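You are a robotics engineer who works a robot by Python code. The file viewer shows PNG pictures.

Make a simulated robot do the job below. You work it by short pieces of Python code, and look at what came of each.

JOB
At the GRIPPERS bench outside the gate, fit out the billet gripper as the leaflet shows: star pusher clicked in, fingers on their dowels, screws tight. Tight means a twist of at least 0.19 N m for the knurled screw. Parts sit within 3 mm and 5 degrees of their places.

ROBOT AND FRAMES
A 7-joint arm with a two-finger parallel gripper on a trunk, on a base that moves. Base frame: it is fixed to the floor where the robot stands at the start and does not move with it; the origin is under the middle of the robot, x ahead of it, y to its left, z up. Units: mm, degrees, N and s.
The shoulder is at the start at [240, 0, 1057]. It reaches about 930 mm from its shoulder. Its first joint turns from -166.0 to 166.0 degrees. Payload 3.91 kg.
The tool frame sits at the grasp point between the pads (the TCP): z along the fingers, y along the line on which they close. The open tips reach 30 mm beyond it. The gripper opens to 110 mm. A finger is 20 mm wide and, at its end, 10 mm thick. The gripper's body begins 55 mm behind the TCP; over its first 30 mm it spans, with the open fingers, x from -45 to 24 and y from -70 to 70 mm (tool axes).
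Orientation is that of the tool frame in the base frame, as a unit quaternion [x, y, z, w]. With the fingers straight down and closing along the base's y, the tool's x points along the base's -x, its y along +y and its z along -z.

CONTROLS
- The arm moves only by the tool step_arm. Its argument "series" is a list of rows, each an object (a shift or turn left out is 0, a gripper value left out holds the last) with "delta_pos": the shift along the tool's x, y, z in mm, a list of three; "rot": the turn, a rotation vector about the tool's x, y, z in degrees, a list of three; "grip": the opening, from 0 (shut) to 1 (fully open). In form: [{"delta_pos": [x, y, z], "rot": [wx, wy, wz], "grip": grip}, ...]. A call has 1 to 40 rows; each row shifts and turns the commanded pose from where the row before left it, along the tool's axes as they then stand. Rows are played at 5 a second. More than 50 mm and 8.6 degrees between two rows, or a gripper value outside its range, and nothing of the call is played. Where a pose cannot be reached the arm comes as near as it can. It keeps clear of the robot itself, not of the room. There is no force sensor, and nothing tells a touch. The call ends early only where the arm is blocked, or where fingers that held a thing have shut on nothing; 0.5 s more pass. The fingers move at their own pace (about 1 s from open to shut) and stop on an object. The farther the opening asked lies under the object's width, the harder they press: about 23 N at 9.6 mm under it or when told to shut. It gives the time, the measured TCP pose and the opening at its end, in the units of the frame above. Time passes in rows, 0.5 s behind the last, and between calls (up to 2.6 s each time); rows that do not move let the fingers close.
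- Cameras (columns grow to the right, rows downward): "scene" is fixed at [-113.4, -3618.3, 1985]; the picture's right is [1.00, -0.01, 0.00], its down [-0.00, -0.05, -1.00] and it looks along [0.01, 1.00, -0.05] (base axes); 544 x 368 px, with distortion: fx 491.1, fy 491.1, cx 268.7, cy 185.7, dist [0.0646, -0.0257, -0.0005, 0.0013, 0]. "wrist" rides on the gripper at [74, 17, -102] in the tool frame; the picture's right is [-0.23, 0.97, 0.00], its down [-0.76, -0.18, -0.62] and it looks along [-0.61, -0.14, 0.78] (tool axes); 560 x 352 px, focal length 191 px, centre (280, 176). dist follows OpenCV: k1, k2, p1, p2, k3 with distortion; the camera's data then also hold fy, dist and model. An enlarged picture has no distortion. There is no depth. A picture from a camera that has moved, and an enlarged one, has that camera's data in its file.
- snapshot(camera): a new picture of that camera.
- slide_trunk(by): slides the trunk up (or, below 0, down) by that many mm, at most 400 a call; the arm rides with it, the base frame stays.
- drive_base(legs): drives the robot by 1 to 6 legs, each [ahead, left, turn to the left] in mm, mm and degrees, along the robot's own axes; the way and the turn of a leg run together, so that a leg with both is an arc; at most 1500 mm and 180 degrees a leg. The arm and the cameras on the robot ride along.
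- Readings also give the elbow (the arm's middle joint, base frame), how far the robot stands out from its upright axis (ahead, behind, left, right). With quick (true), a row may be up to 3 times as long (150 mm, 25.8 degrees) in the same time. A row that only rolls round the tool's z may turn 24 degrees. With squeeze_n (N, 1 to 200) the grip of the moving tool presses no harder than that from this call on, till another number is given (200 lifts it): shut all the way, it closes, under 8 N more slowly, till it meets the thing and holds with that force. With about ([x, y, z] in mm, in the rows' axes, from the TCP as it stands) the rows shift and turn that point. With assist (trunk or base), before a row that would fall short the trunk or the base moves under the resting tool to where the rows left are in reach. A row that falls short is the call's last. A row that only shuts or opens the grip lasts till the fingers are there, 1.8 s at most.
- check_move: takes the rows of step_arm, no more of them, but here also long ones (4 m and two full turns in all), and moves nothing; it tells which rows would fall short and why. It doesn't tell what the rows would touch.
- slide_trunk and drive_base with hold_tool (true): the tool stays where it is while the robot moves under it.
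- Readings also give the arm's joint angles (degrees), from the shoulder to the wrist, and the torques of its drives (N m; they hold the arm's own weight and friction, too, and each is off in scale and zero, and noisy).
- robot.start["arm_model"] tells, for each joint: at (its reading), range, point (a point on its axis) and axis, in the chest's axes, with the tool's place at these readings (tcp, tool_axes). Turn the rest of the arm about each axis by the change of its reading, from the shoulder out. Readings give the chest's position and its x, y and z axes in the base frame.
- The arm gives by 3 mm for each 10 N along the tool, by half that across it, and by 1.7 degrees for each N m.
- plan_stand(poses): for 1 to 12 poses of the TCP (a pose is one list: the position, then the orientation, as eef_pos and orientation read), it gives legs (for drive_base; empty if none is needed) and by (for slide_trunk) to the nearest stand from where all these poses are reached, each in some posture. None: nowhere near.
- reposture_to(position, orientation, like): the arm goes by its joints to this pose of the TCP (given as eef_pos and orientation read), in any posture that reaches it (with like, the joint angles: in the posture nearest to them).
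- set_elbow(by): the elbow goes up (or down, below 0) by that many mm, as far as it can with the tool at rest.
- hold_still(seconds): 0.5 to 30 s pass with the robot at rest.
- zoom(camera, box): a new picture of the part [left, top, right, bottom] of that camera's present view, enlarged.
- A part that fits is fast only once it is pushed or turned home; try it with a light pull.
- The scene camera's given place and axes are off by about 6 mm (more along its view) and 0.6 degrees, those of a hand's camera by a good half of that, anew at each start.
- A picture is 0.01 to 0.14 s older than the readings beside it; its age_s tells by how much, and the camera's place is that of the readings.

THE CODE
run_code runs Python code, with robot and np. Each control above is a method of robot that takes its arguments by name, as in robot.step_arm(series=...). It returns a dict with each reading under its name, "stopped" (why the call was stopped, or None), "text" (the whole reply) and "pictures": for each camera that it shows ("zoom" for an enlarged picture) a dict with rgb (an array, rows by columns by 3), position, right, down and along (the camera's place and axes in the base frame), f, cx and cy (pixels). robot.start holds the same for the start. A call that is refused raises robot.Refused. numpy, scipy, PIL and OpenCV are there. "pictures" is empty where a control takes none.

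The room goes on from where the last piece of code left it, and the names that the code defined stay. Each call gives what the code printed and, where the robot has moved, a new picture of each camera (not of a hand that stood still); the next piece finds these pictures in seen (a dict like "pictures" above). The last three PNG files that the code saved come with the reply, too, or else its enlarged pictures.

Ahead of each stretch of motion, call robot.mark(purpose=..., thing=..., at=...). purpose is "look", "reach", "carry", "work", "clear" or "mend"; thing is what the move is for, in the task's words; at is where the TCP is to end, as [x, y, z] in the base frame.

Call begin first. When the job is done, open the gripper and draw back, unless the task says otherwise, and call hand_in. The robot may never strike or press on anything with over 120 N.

Request:
begin()

```text
The code runs in /workdir/runs/start0.
clock: 0.0
eef_pos: [499.0, -81.1, 1132.0]
orientation: [0.001, 1.0, 0.0, 0.0]
grip_width: 110.0
joint angles: [-47.2, 103.0, 44.9, 126.1, 49.4, 115.2, 86.3]
joint torques: [-0.23, 17.83, -6.15, -5.66, -0.06, -0.01, 0.03]
elbow: [493.1, 237.0, 1161.2]
trunk travel left (down, up): [-572.0, 110.0]
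robot x, y, heading: [1.1, 1.8, 0.0]
stands out: [574.0, 340.0, 340.0, 340.0]
chest position: [140.4, 0.1, 1058.0]
chest axes: [[1.0, 0.0, 0.0], [0.0, 1.0, 0.0], [0.0, 0.0, 1.0]]
at 0 s; pictures: scene, wrist
```

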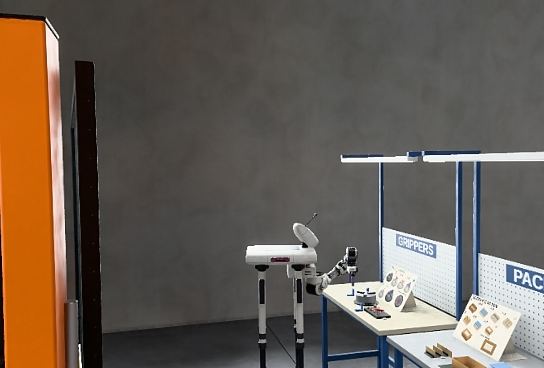

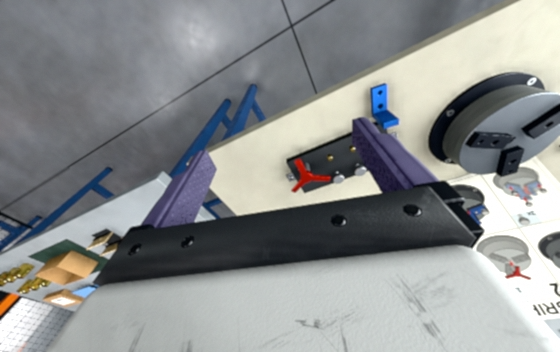

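```python
import numpy as np, cv2
from PIL import Image
print(robot.start.keys())
print(robot.start['arm_model'])
for k,v in robot.start['pictures'].items():
    print(k,{a:b for a,b in v.items() if a!='rgb'})
r=robot.zoom(camera='scene',box=[335,250,425,330])
print(r['text'])
z=r['pictures']['zoom']; print(z['rgb'].shape,{a:b for a,b in z.items() if a!='rgb'})
Image.fromarray(z['rgb']).save('a.png')
r=robot.zoom(camera='wrist',box=[400,40,560,200])
Image.fromarray(r['pictures']['zoom']['rgb']).save('b.png')
r=robot.zoom(camera='wrist',box=[270,70,430,210])
Image.fromarray(r['pictures']['zoom']['rgb']).save('c.png')
```

```text
dict_keys(['stopped', 'text', 'clock', 'eef_pos', 'orientation', 'grip_width', 'joint angles', 'joint torques', 'elbow', 'trunk travel left (down, up)', 'robot x, y, heading', 'stands out', 'chest position', 'chest axes', 'pictures', 'arm_model'])
{'at': [-47.19, 103.03, 44.91, 126.09, 49.44, 115.16, 86.27], 'range': [[-164.0, 164.0], [-66.0, 124.0], [-147.0, 147.0], [2.0, 147.0], [-164.0, 164.0], [-115.0, 115.0], [-172.0, 172.0]], 'point': [[100.0, 0.0, 100.0], [100.0, 0.0, 0.0], [171.5, 77.2, 24.3], [352.8, 236.3, 105.5], [373.4, 140.2, 175.2], [358.9, -81.0, 279.2], [358.9, -80.9, 209.2]], 'axis': [[0.0, 0.0, -1.0], [0.7336, -0.6796, 0.0], [0.6621, 0.7147, 0.2254], [0.6277, -0.3646, -0.6878], [-0.0591, -0.9033, 0.4249], [0.9979, -0.0653, -0.0001], [0.0, 0.0004, -1.0]], 'slides': [False, False, False, False, False, False, False], 'tcp': [358.9, -80.9, 74.2], 'tool_axes': [[-1.0, 0.0003, 0.0], [0.0003, 1.0, 0.0004], [0.0, 0.0004, -1.0]]}
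scene {'position': array([ -113.4, -3618.3,  1985. ]), 'right': array([ 0.9999, -0.0124,  0.    ]), 'down': array([-6.00e-04, -4.54e-02, -9.99e-01]), 'along': array([ 0.0124,  0.9989, -0.0454]), 'f': 491.1, 'cx': 268.7, 'cy': 185.7, 'fy': 491.1, 'dist': array([ 0.0646, -0.0257, -0.0005,  0.0013,  0.    ]), 'model': 'radial', 'age_s': 0.022}
wrist {'position': array([ 423.4,  -62.6, 1232. ]), 'right': array([ 0.2267,  0.974 , -0.0021]), 'down': array([ 0.7619, -0.1759,  0.6233]), 'along': array([ 0.6067, -0.1429, -0.7819]), 'f': 191.4, 'cx': 280.0, 'cy': 176.0, 'age_s': 0.03}
4.67 times; it has an f, cx and cy of its own
(371, 544, 3) {'position': array([ -113.4, -3618.3,  1985. ]), 'right': array([ 0.9999, -0.0124,  0.    ]), 'down': array([-6.00e-04, -4.54e-02, -9.99e-01]), 'along': array([ 0.0124,  0.9989, -0.0454]), 'f': 2291.1, 'cx': -243.1, 'cy': -298.0, 'age_s': 0.022}
at 0 s; pictures: a.png, b.png, c.png
```

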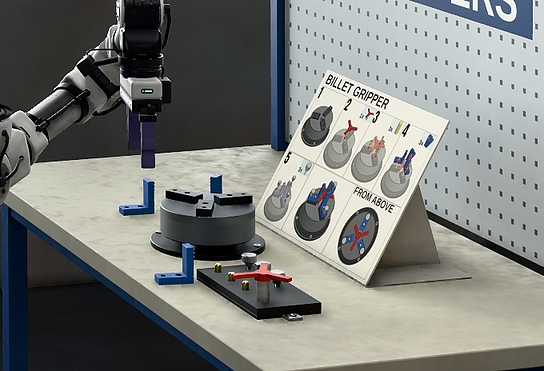

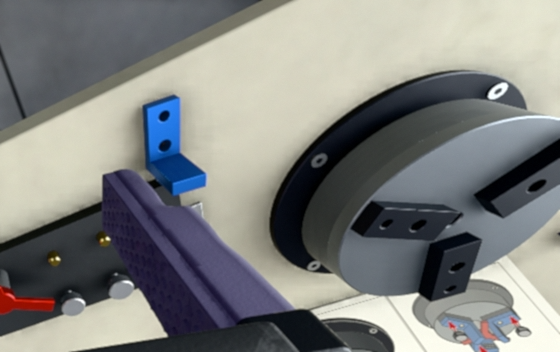

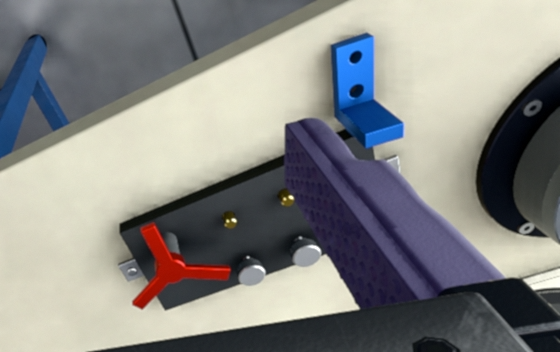

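```python
def Z(cam,box,name=None,scale=2):
    r=robot.zoom(camera=cam,box=box); z=r['pictures']['zoom']
    if name:
        im=Image.fromarray(z['rgb']); im=im.resize((int(im.width*scale),int(im.height*scale)),Image.LANCZOS); im.save(name)
    return z
zs1=Z('scene',[372,260,432,310],'a.png')
zs2=Z('scene',[338,275,398,325],'b.png')
zw=Z('wrist',[450,160,560,330],'c.png')
print(zs1['rgb'].shape,zs1['f'])
```

```text
(371, 544, 3) 3663.6
at 0 s; pictures: a.png, b.png, c.png
```

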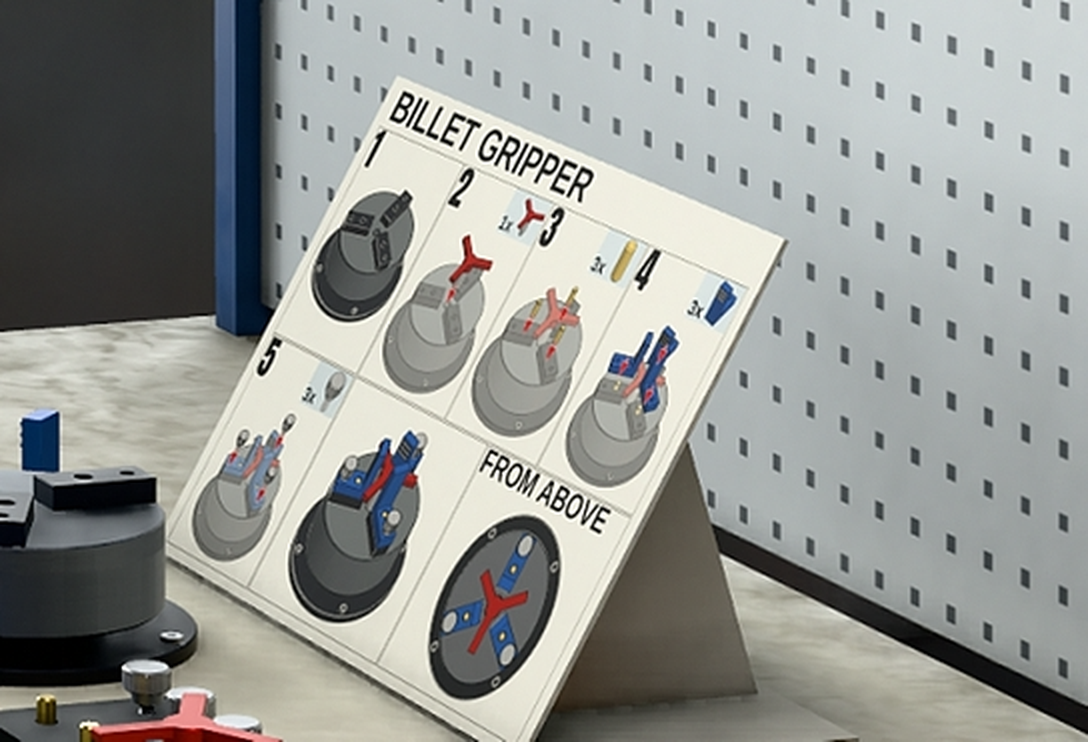

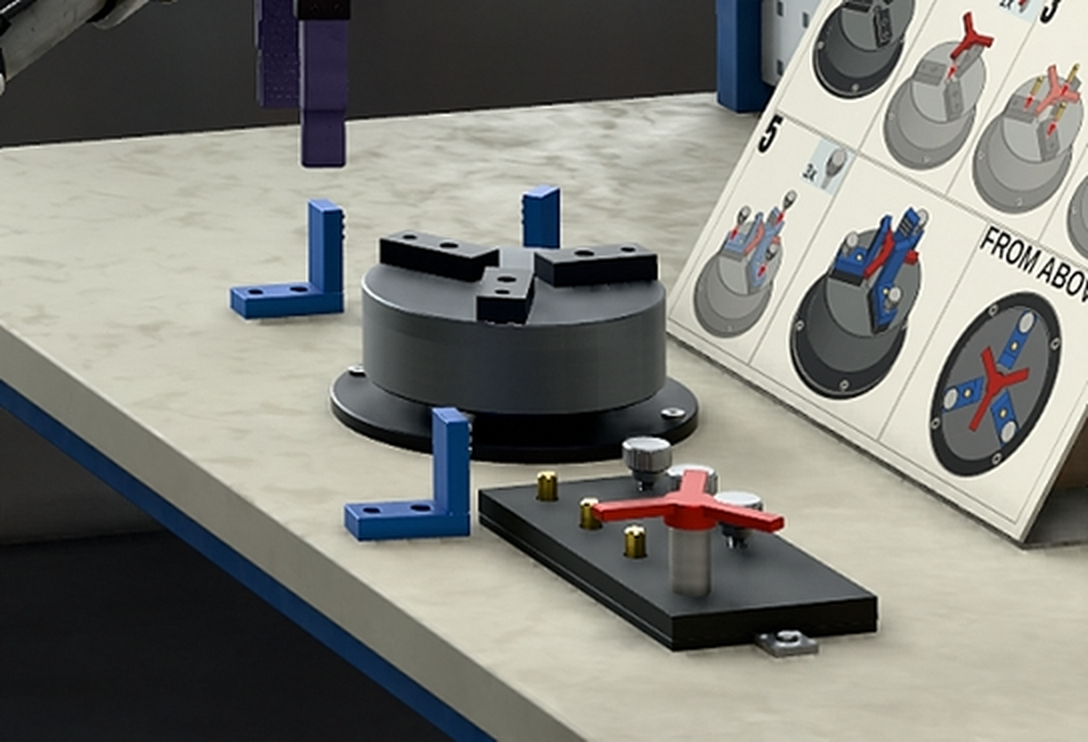

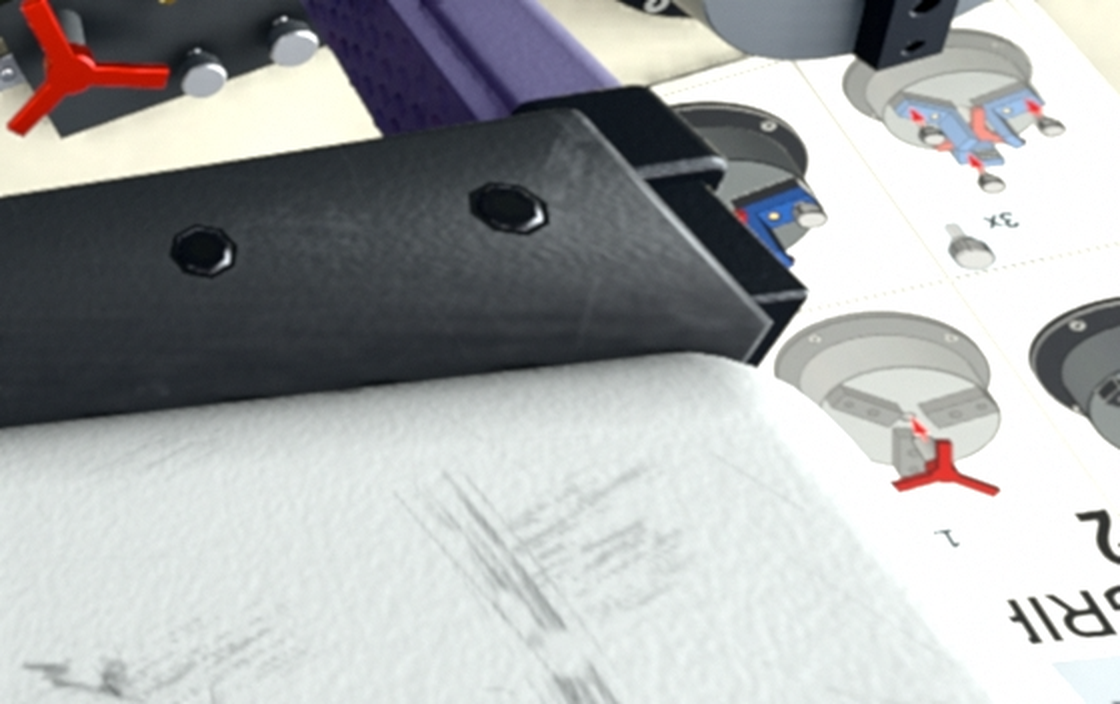

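```python
from scipy.spatial.transform import Rotation as Rot
def ray(p,u,v):
    d=np.array(p['along'])+np.array(p['right'])*(u-p['cx'])/p['f']+np.array(p['down'])*(v-p['cy'])/p['f']
    return np.array(p['position'],float),d/np.linalg.norm(d)
def proj(p,X):
    d=np.array(X,float)-p['position']
    M=np.array([p['right'],p['down'],p['along']]).T
    c=np.linalg.solve(M,d.T).T
    return np.stack([p['cx']+p['f']*c[...,0]/c[...,2],p['cy']+p['f']*c[...,1]/c[...,2]],-1)
def onz(p,u,v,z):
    o,d=ray(p,u,v); return o+d*(z-o[2])/d[2]
def tri(obs):
    A=np.zeros((3,3));b=np.zeros(3)
    for p,u,v in obs:
        o,d=ray(p,u,v);M=np.eye(3)-np.outer(d,d);A+=M;b+=M@o
    X=np.linalg.solve(A,b)
    res=[np.linalg.norm(np.cross(X-ray(*ob)[0],ray(*ob)[1])) for ob in obs]
    return X.round(1),np.round(res,1)
np.set_printoptions(suppress=True,precision=2,linewidth=150)
w1=Z('wrist',[275,120,375,210],'a.png')
w2=Z('wrist',[460,95,560,185],'b.png')
w3=Z('wrist',[340,70,440,150],'c.png')
for w in (w1,w2,w3): print(w['rgb'].shape,w['f'],w['cx'],w['cy'],w['position'])
```

```text
(352, 560, 3) 748.6 104.0 219.0 [ 423.4  -62.6 1232. ]
(352, 560, 3) 748.6 -535.1 316.8 [ 423.4  -62.6 1232. ]
(352, 560, 3) 842.2 -204.0 466.4 [ 423.4  -62.6 1232. ]
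at 0 s; pictures: a.png, b.png, c.png
```

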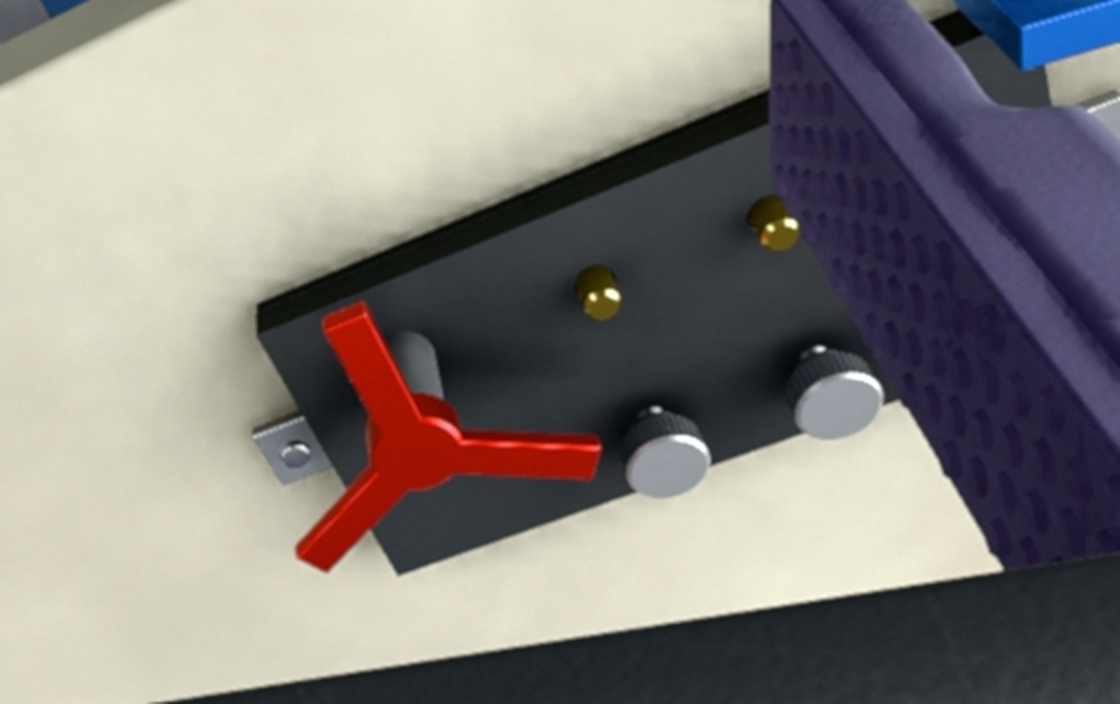

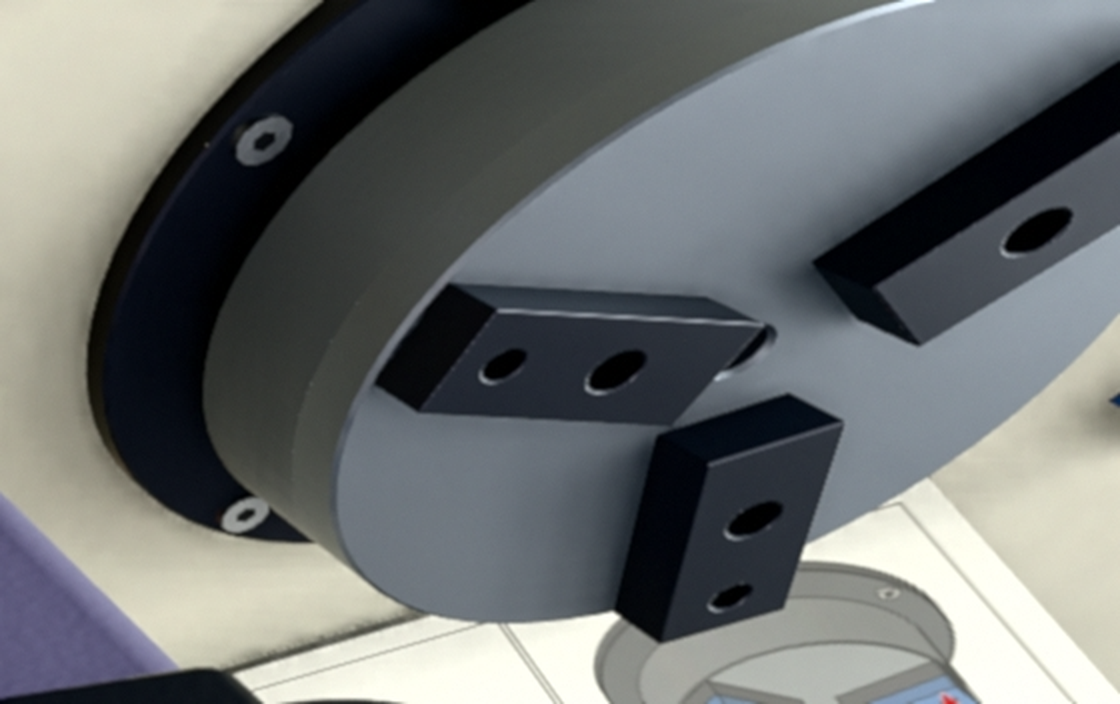

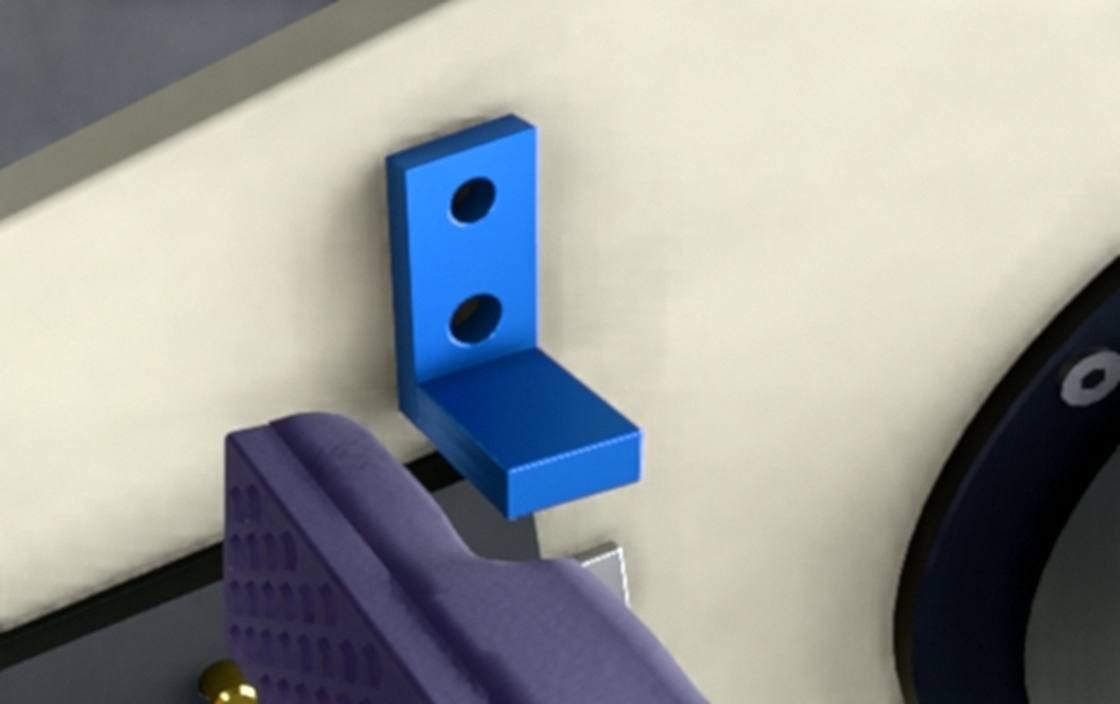

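```python
def h(p,u,v): return (p,(u+0.5)/2-0.5,(v+0.5)/2-0.5)
pts={
'star':[h(zs2,692,497),h(w1,415,452)],
'dow1':[h(zs2,635,528),h(w1,602,302)],
'dow2':[h(zs2,589,501),h(w1,780,232)],
'scr1':[h(zs2,738,498),h(w1,668,464)],
'scr2':[h(zs2,692,470),h(w1,838,404)],
'f1out':[h(zs2,372,510),h(w3,472,201)],
'f1in':[h(zs2,420,507),h(w3,475,319)],
'jAout':[h(zs2,503,292),h(w2,503,366)],
'jAin':[h(zs2,507,279),h(w2,616,371)],
'jBin':[h(zs2,584,253),h(w2,753,520)],
'jBout':[h(zs2,628,249),h(w2,730,597)],
'jCin':[h(zs2,450,245),h(w2,1037,231)],
'traycorner':[h(zs2,672,617),h(w1,259,333)],
'traycorner2':[h(zs2,877,596),h(w1,399,574)],
'f1top':[h(zs2,449,418),h(w3,510,470)],
'f1bot':[h(zs2,358,541),h(w3,387,158)],
}
for k,o in pts.items(): print(k,*tri(o))
```

```text
star [712.5 -66.8 914. ] [19.3 19.3]
dow1 [696.8  -7.2 881.7] [19.8 19.8]
dow2 [684.5  42.4 881.2] [19.6 19.6]
scr1 [754.    8.  890.6] [19.2 19.2]
scr2 [742.1  57.9 890.5] [19.3 19.3]
f1out [580.8  91.3 867.4] [19.9 19.9]
f1in [607.   95.4 866.3] [19.8 19.8]
jAout [686.5 257.  929.8] [18.9 18.9]
jAin [694.5 284.4 929.2] [19. 19.]
jBin [751.4 342.4 926.7] [18. 18.]
jBout [778.2 350.4 926.3] [17.8 17.8]
jCin [677.5 359.1 928.6] [19.6 19.6]
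traycorner [ 692.9 -107.1  868.8] [18.9 18.9]
traycorner2 [802.6 -80.2 867.9] [18.5 18.5]
f1top [620.1  86.3 913.3] [20.1 20.1]
f1bot [571.3  77.3 856.3] [19.4 19.4]
at 0 s; pictures: none, as the robot has not moved
```

```python
import time
VIEWS={}
def state():
    r=robot.snapshot(camera='wrist'); return r
t=time.time(); r=state(); print(time.time()-t, r.keys()); print(r['text'])
t=time.time(); z=Z('wrist',[0,0,140,88]); print(time.time()-t, z['f'],z['cx'],z['cy'])
z=Z('wrist',[140,88,280,176]); print(time.time()-t, z['f'],z['cx'],z['cy'])
for nm,(u,v) in dict(c=(415,452),a1=(345,320),a2=(598,461),a3=(311,563)).items():
    print(nm,onz(*h(w1,u,v),914))
for nm,(u,v) in dict(f1=(358,541),f2=(243,319),tl=(0,148),te=(0,327),te2=(560,700)).items():
    print(nm,onz(*h(zs2,u,v),856))
print(onz(*h(zs2,541,190),913),onz(*h(zs2,325,203),913),onz(*h(zs2,450,412),913))
g1=Z('wrist',[330,100,470,210],'a.png')
g2=Z('wrist',[120,135,240,245],'b.png')
g3=Z('scene',[230,200,400,368],'c.png')
```

```text
0.7102406024932861 dict_keys(['stopped', 'text', 'taken', 'pictures'])
taken
0.30185699462890625 765.6 1120.0 704.0
0.6515586376190186 765.6 560.0 352.0
c [687.46 -66.76 914.  ]
a1 [640.29 -77.97 914.  ]
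a2 [701.93 -18.24 914.  ]
a3 [ 721.96 -102.16  914.  ]
f1 [593.51  94.77 856.  ]
f2 [607.25 518.7  856.  ]
tl [523.41 917.57 856.  ]
te [465.87 503.52 856.  ]
te2 [ 642.64 -160.47  856.  ]
[791.93 585.58 913.  ] [660.93 557.39 913.  ] [647.46 129.67 913.  ]
at 0 s; pictures: a.png, b.png, c.png
```

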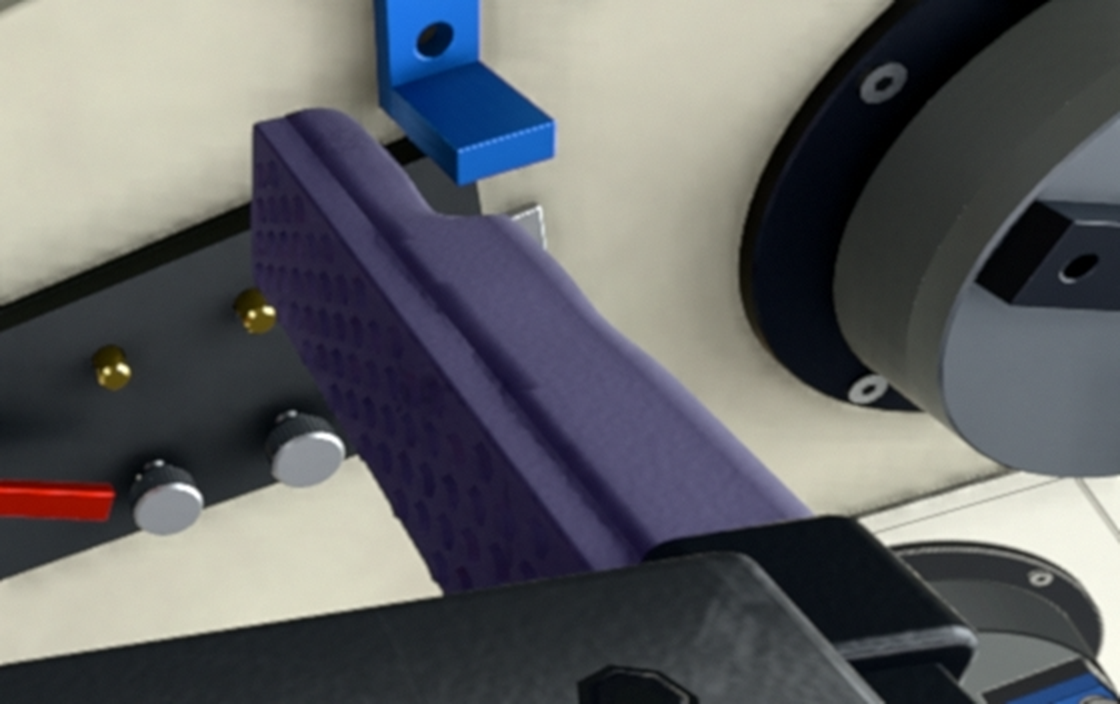

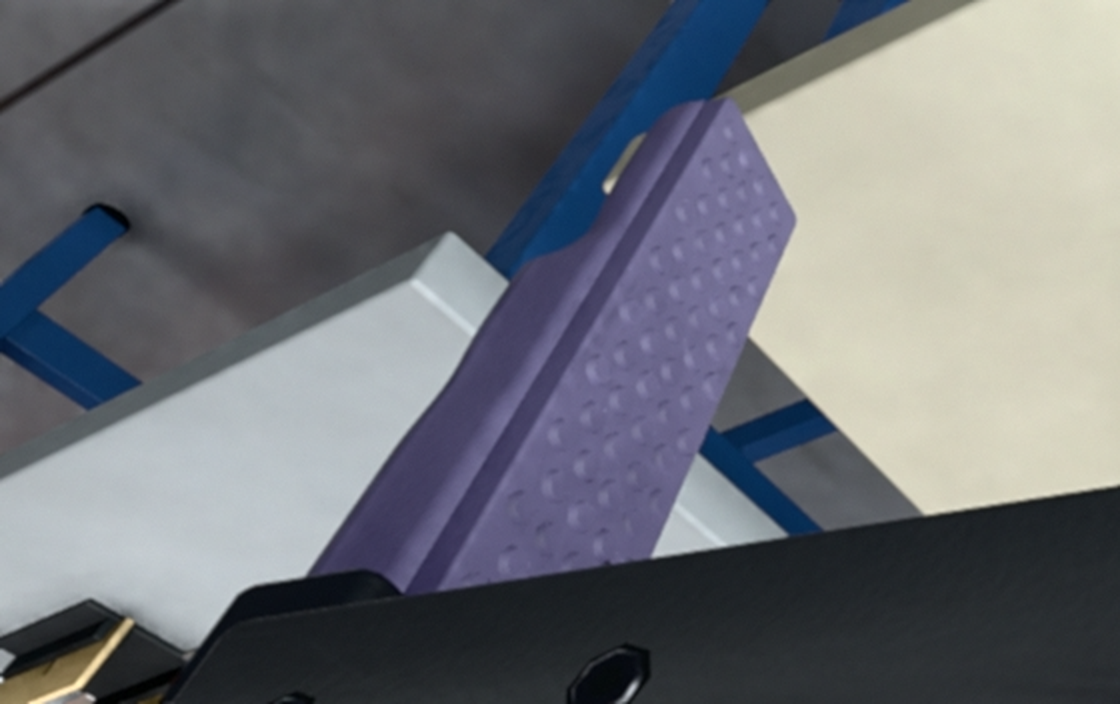

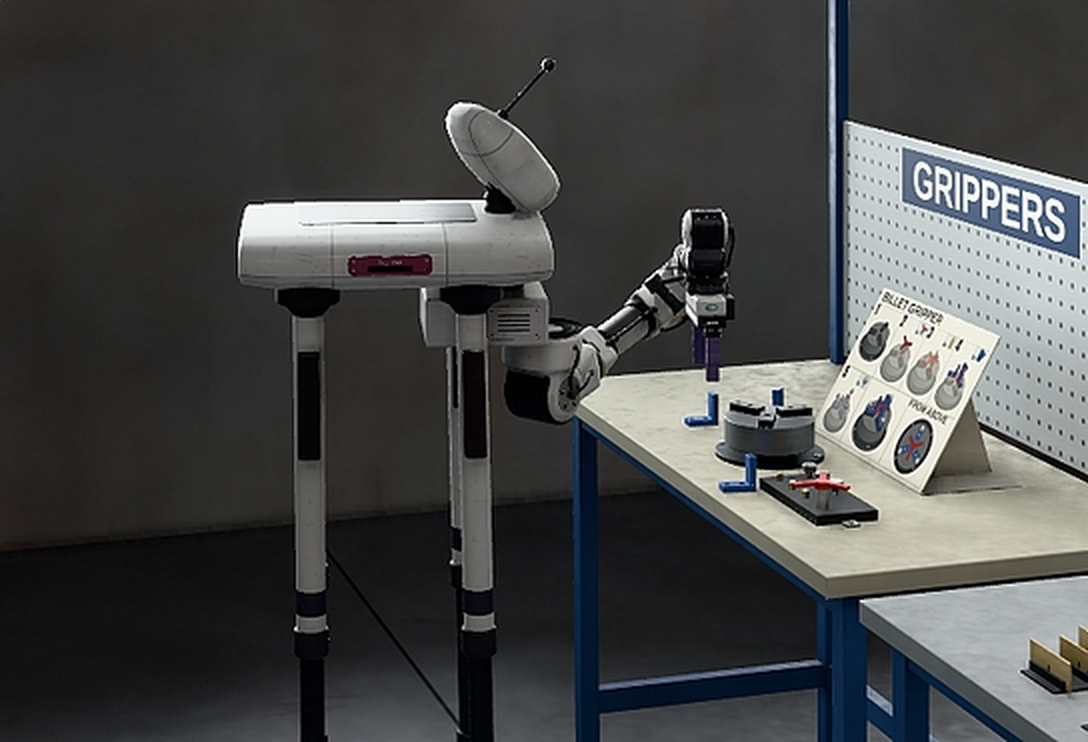

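```python
import pickle
from PIL import ImageDraw
LAST=dict(robot.start)
def pose_of(r): return np.array(r['eef_pos'],float),Rot.from_quat(r['orientation']).as_matrix()
def mosaic(name,rows=5):
    S=6;W,H=560*S,352*S
    img=np.zeros((H,W,3),np.uint8)
    for j in range(rows):
        for i in range(6):
            z=robot.zoom(camera='wrist',box=[i*560/6,j*352/6,(i+1)*560/6,(j+1)*352/6])['pictures']['zoom']
            ox=W/2-z['cx'];oy=H/2-z['cy']
            if abs(ox-i*560)>0.3 or abs(oy-j*352)>0.3 or abs(z['f']-1148.4)>0.5: print('tile',i,j,ox,oy,z['f'])
            img[j*352:(j+1)*352,i*560:(i+1)*560]=z['rgb']
    p,R=pose_of(LAST)
    v=dict(rgb=img,f=z['f'],cx=W/2-0.5,cy=H/2-0.5,position=z['position'],right=z['right'],down=z['down'],along=z['along'],p=p,R=R,grip=LAST['grip_width'],q=LAST['joint angles'])
    v['given']={k:np.array(v[k]) for k in('position','right','down','along')}
    VIEWS[name]=v
    return v
v0=mosaic('v0')
p,R=pose_of(LAST)
print(LAST['orientation'],LAST['eef_pos'])
print(R.T@(v0['position']-p)); print((R.T@np.array([v0['right'],v0['down'],v0['along']]).T).T.round(4).tolist())
for nm,g,uv,X in [('Rn',g1,(254,124),[10,55,30]),('Rf',g1,(254,272),[-10,55,30]),('Ln',g2,(733,100),[10,-55,30]),('Lf',g2,(796,220),[-10,-55,30])]:
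    print(nm,proj(g,p+R@np.array(X))*2,uv)
Image.fromarray(v0['rgb']).resize((1680,1056),Image.LANCZOS).save('a.png')
```

```text
tile 0 0 1.0 0.599999999999909 1147.8
tile 1 0 560.5999999999999 0.7999999999999545 1147.6
tile 2 0 1120.3 0.599999999999909 1147.8
tile 3 0 1679.7 0.599999999999909 1147.8
tile 4 0 2239.4 0.7999999999999545 1147.6
tile 5 0 2799.0 0.599999999999909 1147.8
tile 0 1 -0.599999999999909 351.79999999999995 1148.8
tile 1 1 560.5999999999999 352.4 1147.6
tile 4 1 2239.4 352.4 1147.6
tile 5 1 2800.6 351.79999999999995 1148.8
tile 0 2 1.0 704.0 1147.8
tile 1 2 560.5999999999999 704.0 1147.6
tile 2 2 1120.3 704.0 1147.8
tile 3 2 1679.7 704.0 1147.8
tile 4 2 2239.4 704.0 1147.6
tile 5 2 2799.0 704.0 1147.8
tile 0 3 1.0 1056.0 1147.8
tile 1 3 560.5999999999999 1056.0 1147.6
tile 2 3 1120.3 1056.0 1147.8
tile 3 3 1679.7 1056.0 1147.8
tile 4 3 2239.4 1056.0 1147.6
tile 5 3 2799.0 1056.0 1147.8
tile 0 4 -0.599999999999909 1408.2 1148.8
tile 1 4 560.5999999999999 1407.6 1147.6
tile 4 4 2239.4 1407.6 1147.6
tile 5 4 2800.6 1408.2 1148.8
[0.001, 1.0, 0.0, 0.0] [499.0, -81.1, 1132.0]
[  75.64   18.35 -100.  ]
[[-0.2248, 0.9745, 0.0021], [-0.7623, -0.1744, -0.6233], [-0.607, -0.1417, 0.7819]]
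Rn [247.98 150.31] (254, 124)
Rf [247.77 303.6 ] (254, 272)
Ln [744.81 115.57] (733, 100)
Lf [812.05 240.29] (796, 220)
at 0 s; pictures: a.png
```

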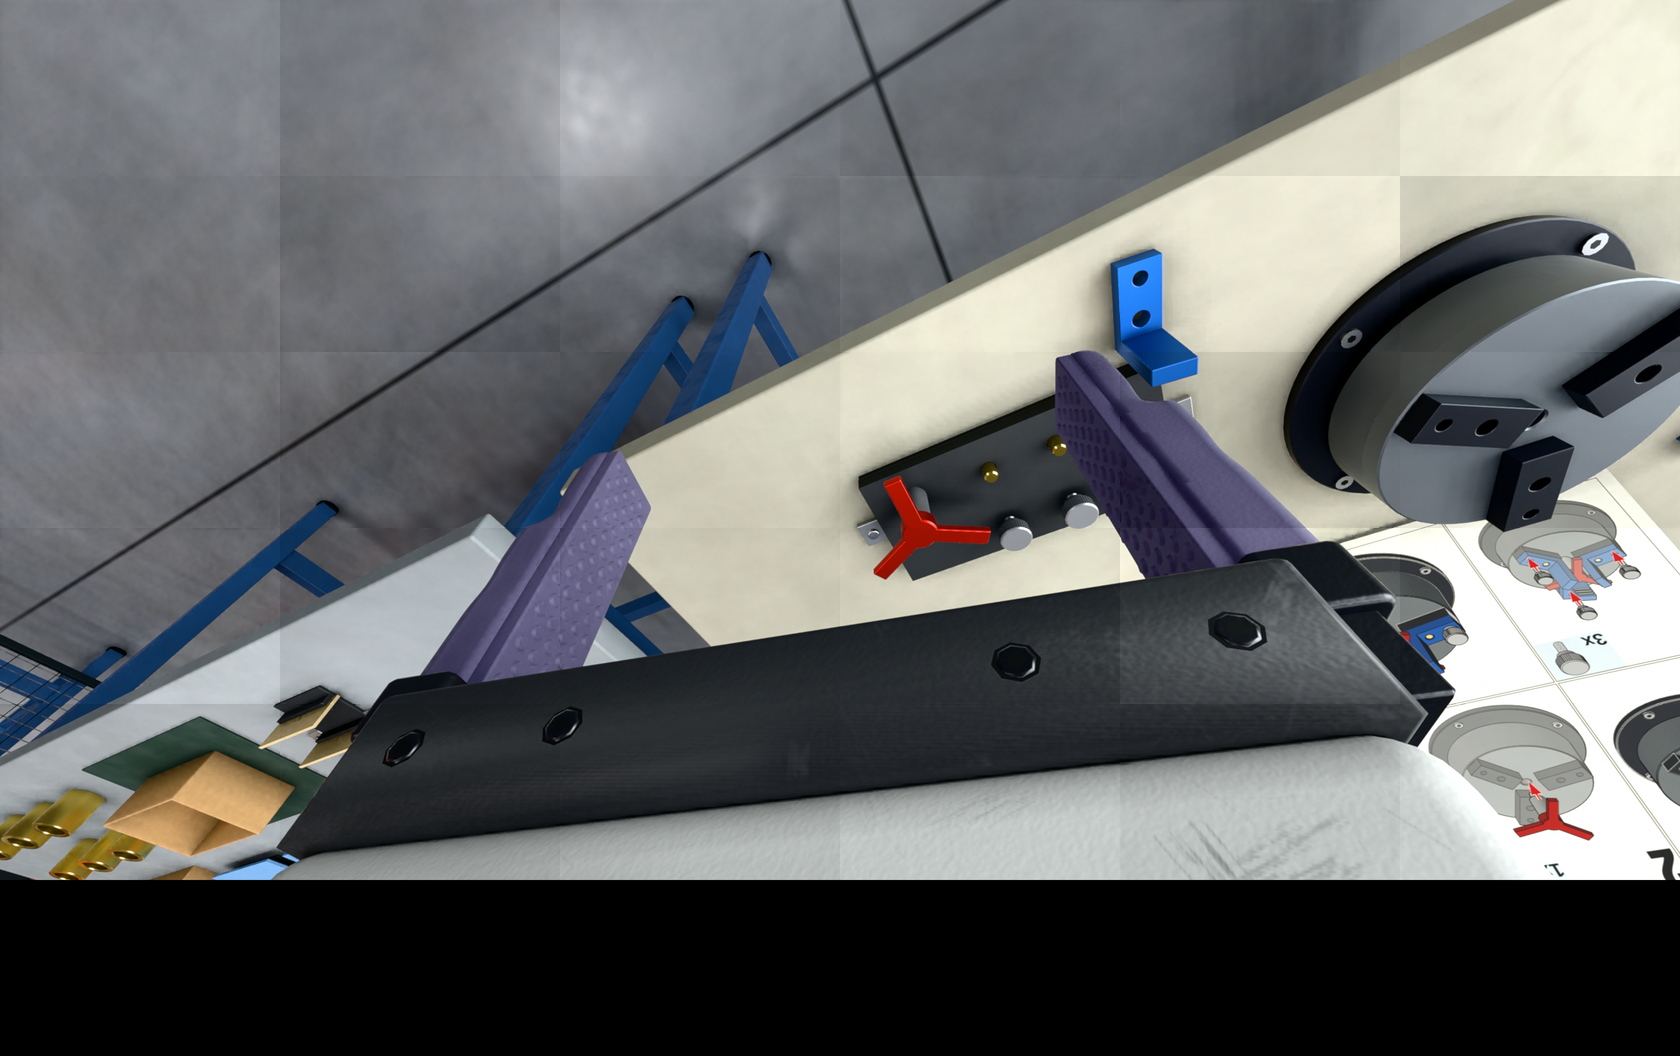

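```python
def mosaic(name,rows=4,cols=range(6)):
    S=40/7;W=3200
    img=np.zeros((352*rows,W,3),np.uint8)
    for j in range(rows):
        for i in cols:
            l=min(i*98,462)
            z=robot.zoom(camera='wrist',box=[l,round(j*61.6,1),l+98,round((j+1)*61.6,1)])['pictures']['zoom']
            ox=int(round(l*S))
            if abs(1600-z['cx']-ox)>0.15 or abs(176*S-z['cy']-j*352)>0.15: print('tile',i,j,z['cx'],z['cy'],z['f'])
            img[j*352:(j+1)*352,ox:ox+560]=z['rgb']
    p,R=pose_of(LAST)
    v=dict(name=name,rgb=img,f=z['f'],cx=1600-0.5,cy=176*S-0.5,position=z['position'],right=z['right'],down=z['down'],along=z['along'],p=p,R=R,grip=LAST['grip_width'],q=LAST['joint angles'],cmd=(CMD[0].copy(),CMD[1].copy()))
    v['given']={k:np.array(v[k]) for k in('position','right','down','along')}
    VIEWS[name]=v
    if 'applycal' in globals(): applycal(v)
    return v
CMD=list(pose_of(LAST)); GRIP=1.0
v0=mosaic('v0',rows=5)
R0=np.diag([-1.,1,-1])
def Ry(yaw): return Rot.from_euler('z',yaw,degrees=True).as_matrix()@R0
def yaw_of(R): return np.degrees(np.arctan2(-R[0,1],R[1,1]))
def rows_from(poses,start=None):
    p,R=start if start else CMD; rows=[]
    for (p2,R2,g) in poses:
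        row=dict(delta_pos=(R.T@(p2-p)).tolist(),rot=Rot.from_matrix(R.T@R2).as_rotvec(degrees=True).tolist())
        if g is not None: row['grip']=float(np.clip(g,0,1))
        rows.append(row);p,R=p2,R2
    return rows
LOG=[]
def report(r):
    p,R=pose_of(r)
    print('t',r['clock'],'stop',r['stopped'],'pos',p,'err',p-CMD[0],'rot err',Rot.from_matrix(R@CMD[1].T).as_rotvec(degrees=True),'yaw %.1f'%yaw_of(R),'w',r['grip_width'])
    print('  q',r['joint angles'],'tau',r['joint torques'],'elbow',r['elbow'],'chest',r['chest position'])
def play(poses,quiet=False,**kw):
    global LAST,GRIP
    r=robot.step_arm(series=rows_from(poses),**kw)
    CMD[0],CMD[1]=np.array(poses[-1][0],float),poses[-1][1]
    for q in poses:
        if q[2] is not None: GRIP=q[2]
    LAST=r; LOG.append((CMD[0].copy(),CMD[1].copy(),{k:v for k,v in r.items() if k!='pictures'}))
    if not quiet: report(r)
    if r['stopped']: print(r['text'])
    return r
def plan(wps,R2=None,g=None,v=40,w=8,blend=25,rspan=(0,1),gspan=(0,1),acc=14,start=None):
    """polyline with rounded corners, eased speed; v mm/row, w deg/row"""
    p0,Rs=start if start else CMD
    P=[np.array(p0,float)]+[np.array(x,float) for x in wps]
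    pts=[P[0]]
    for i in range(1,len(P)-1):
        a,b=P[i-1]-P[i],P[i+1]-P[i];la,lb=np.linalg.norm(a),np.linalg.norm(b)
        A=P[i]+a/la*min(blend,la/2);B=P[i]+b/lb*min(blend,lb/2)
        for t in np.linspace(0,1,12): pts.append((1-t)**2*A+2*t*(1-t)*P[i]+t*t*B)
    pts.append(P[-1]);pts=np.array(pts)
    s=np.r_[0,np.cumsum(np.linalg.norm(np.diff(pts,axis=0),axis=1))];L=max(s[-1],1e-6)
    rv=np.zeros(3) if R2 is None else Rot.from_matrix(R2@Rs.T).as_rotvec(degrees=True)
    ang=np.linalg.norm(rv)
    Le=max(L,ang/(rspan[1]-rspan[0])/w*v)
    n=1
    while True:
        st=np.minimum(v,acc*np.minimum(np.arange(1,n+1),np.arange(n,0,-1)))
        if st.sum()>=Le: break
        n+=1
    u=np.cumsum(st)/st.sum();out=[]
    for t in u:
        p=np.array([np.interp(t*L,s,pts[:,k]) for k in range(3)])
        tr=np.clip((t-rspan[0])/(rspan[1]-rspan[0]),0,1)
        out.append((p,Rot.from_rotvec(rv*tr,degrees=True).as_matrix()@Rs,None if (g is None or t<gspan[0]) else g))
    return out
def show(v,name='a.png',box=None,scale=0.5):
    im=Image.fromarray(v['rgb'])
    if box: im=im.crop(box)
    im.resize((int(im.width*scale),int(im.height*scale)),Image.LANCZOS).save(name)
ps=plan([[660,-52,1040]],Ry(-16.4),g=88/110)
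print(robot.check_move(series=rows_from(ps))['text'])
robot.mark(purpose='reach',thing='star pusher',at=[692,-49,934])
r=play(ps); print(r['text'])
v1=mosaic('v1'); show(v1)
```

```text
every row is in reach
t 1.8 stop None pos [ 659.9  -51.6 1038.4] err [-0.1  0.4 -1.6] rot err [0.   0.   0.19] yaw -16.2 w 88.0
  q [-51.9, 104.8, 70.9, 111.6, 68.8, 101.5, 131.8] tau [-0.52, 20.82, -8.41, -3.04, 0.06, -0.08, 0.01] elbow [477.9, 251.6, 1159.8] chest [140.5, 0.1, 1057.9]
clock: 1.8
eef_pos: [659.9, -51.6, 1038.4]
orientation: [0.141, 0.99, 0.0, 0.0]
grip_width: 88.0
joint angles: [-51.9, 104.8, 70.9, 111.6, 68.8, 101.5, 131.8]
joint torques: [-0.52, 20.82, -8.41, -3.04, 0.06, -0.08, 0.01]
elbow: [477.9, 251.6, 1159.8]
joints allow a turn about the tool's z of: [40.0, -310.0]
trunk travel left (down, up): [-572.0, 110.0]
robot x, y, heading: [1.1, 1.8, 0.0]
stands out: [709.0, 340.0, 340.0, 340.0]
chest position: [140.5, 0.1, 1057.9]
chest axes: [[1.0, 0.0, -0.0001], [0.0, 1.0, 0.0], [0.0001, 0.0, 1.0]]
at 2 s; pictures: scene, wrist, a.png
```

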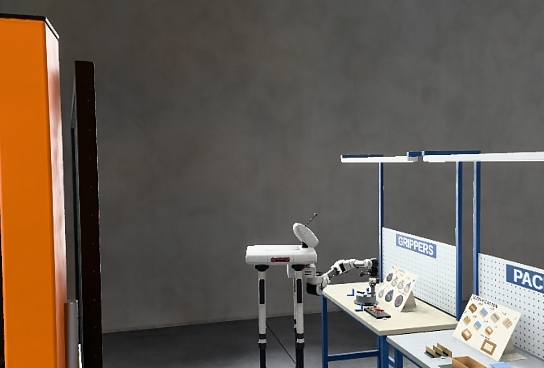

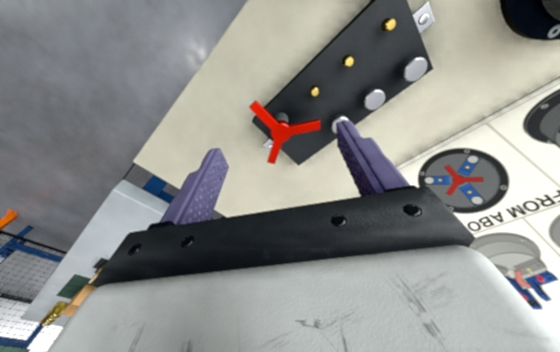

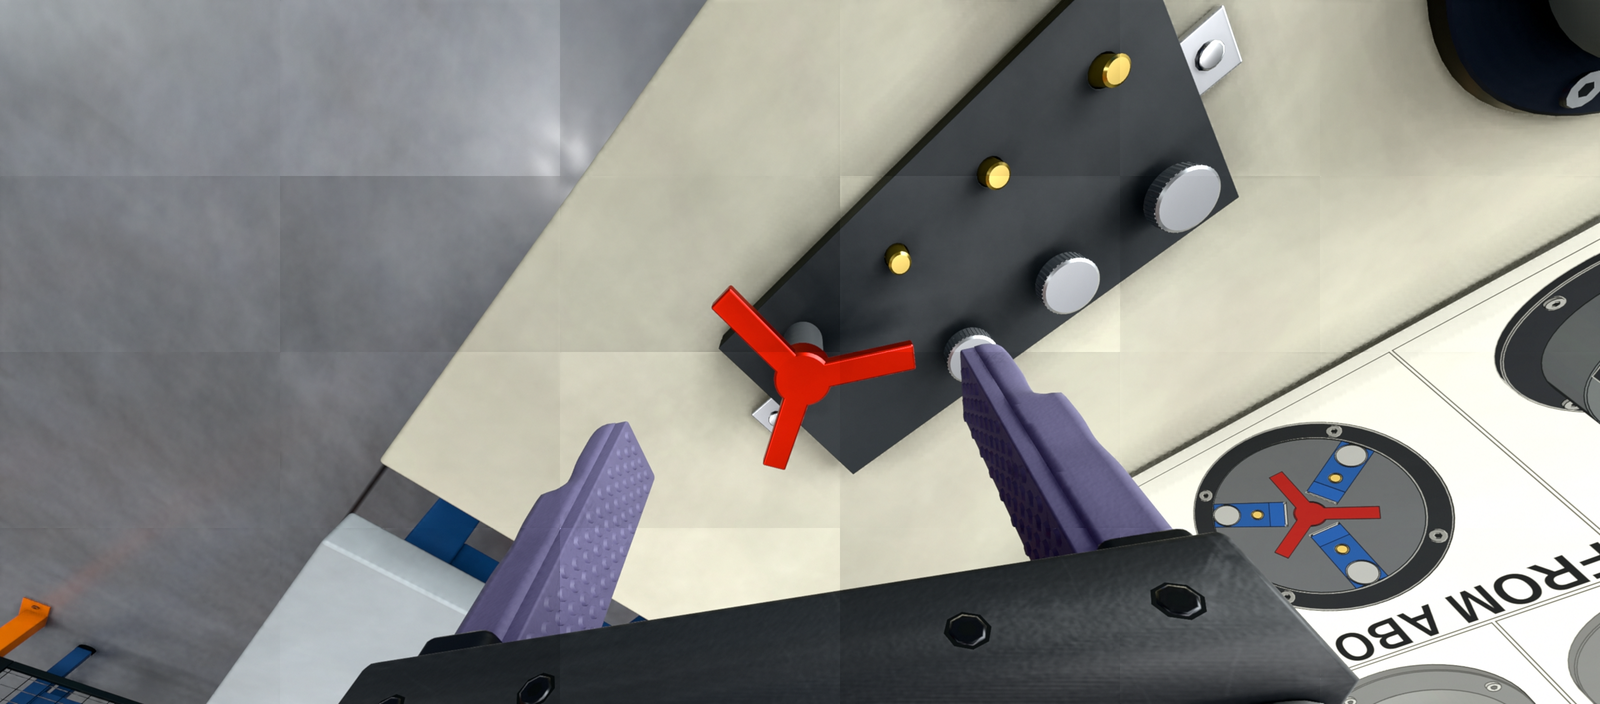

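```python
def crop(v,box,scale=2,name=None,lines=None,pts=None,gamma=1.0,step=None):
    l,t,r_,b=[int(x) for x in box]
    im=Image.fromarray(v['rgb']).crop((l,t,r_,b)).resize((int((r_-l)*scale),int((b-t)*scale)),Image.BICUBIC)
    if gamma!=1: im=Image.fromarray((255*(np.array(im)/255.)**gamma).astype(np.uint8))
    a=np.array(im)
    f=lambda uv:(np.array(uv)-[l,t]+0.5)*scale-0.5
    if lines is not None:
        for L in lines:
            cv2.polylines(a,[np.round(f(L)*16).astype(np.int32)],False,(0,255,0),1,cv2.LINE_AA,4)
    if pts is not None:
        for q in pts:
            cv2.circle(a,tuple(np.round(f(q)*16).astype(int).tolist()),20,(255,0,255),-1,cv2.LINE_AA,4)
    im=Image.fromarray(a);d=ImageDraw.Draw(im)
    step=step or (20 if scale>=3 else 50 if scale>=1.2 else 100)
    for x in range((l//step+1)*step,r_,step):
        X=(x-l+0.5)*scale; d.line([X,0,X,8],fill=(255,255,0)); d.text((X-10,9),str(x),fill=(255,120,0))
    for y in range((t//step+1)*step,b,step):
        Y=(y-t+0.5)*scale; d.line([0,Y,8,Y],fill=(255,255,0)); d.text((10,Y-5),str(y),fill=(255,120,0))
    if name: im.save(name)
    return im
crop(v0,[1600,700,2300,1150],2,'a.png',gamma=0.7)
crop(v1,[1380,440,2020,980],2,'b.png',gamma=0.7)
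crop(v1,[1900,0,2540,660],2,'c.png',gamma=0.7)
```

```text
at 2 s; pictures: a.png, b.png, c.png
```

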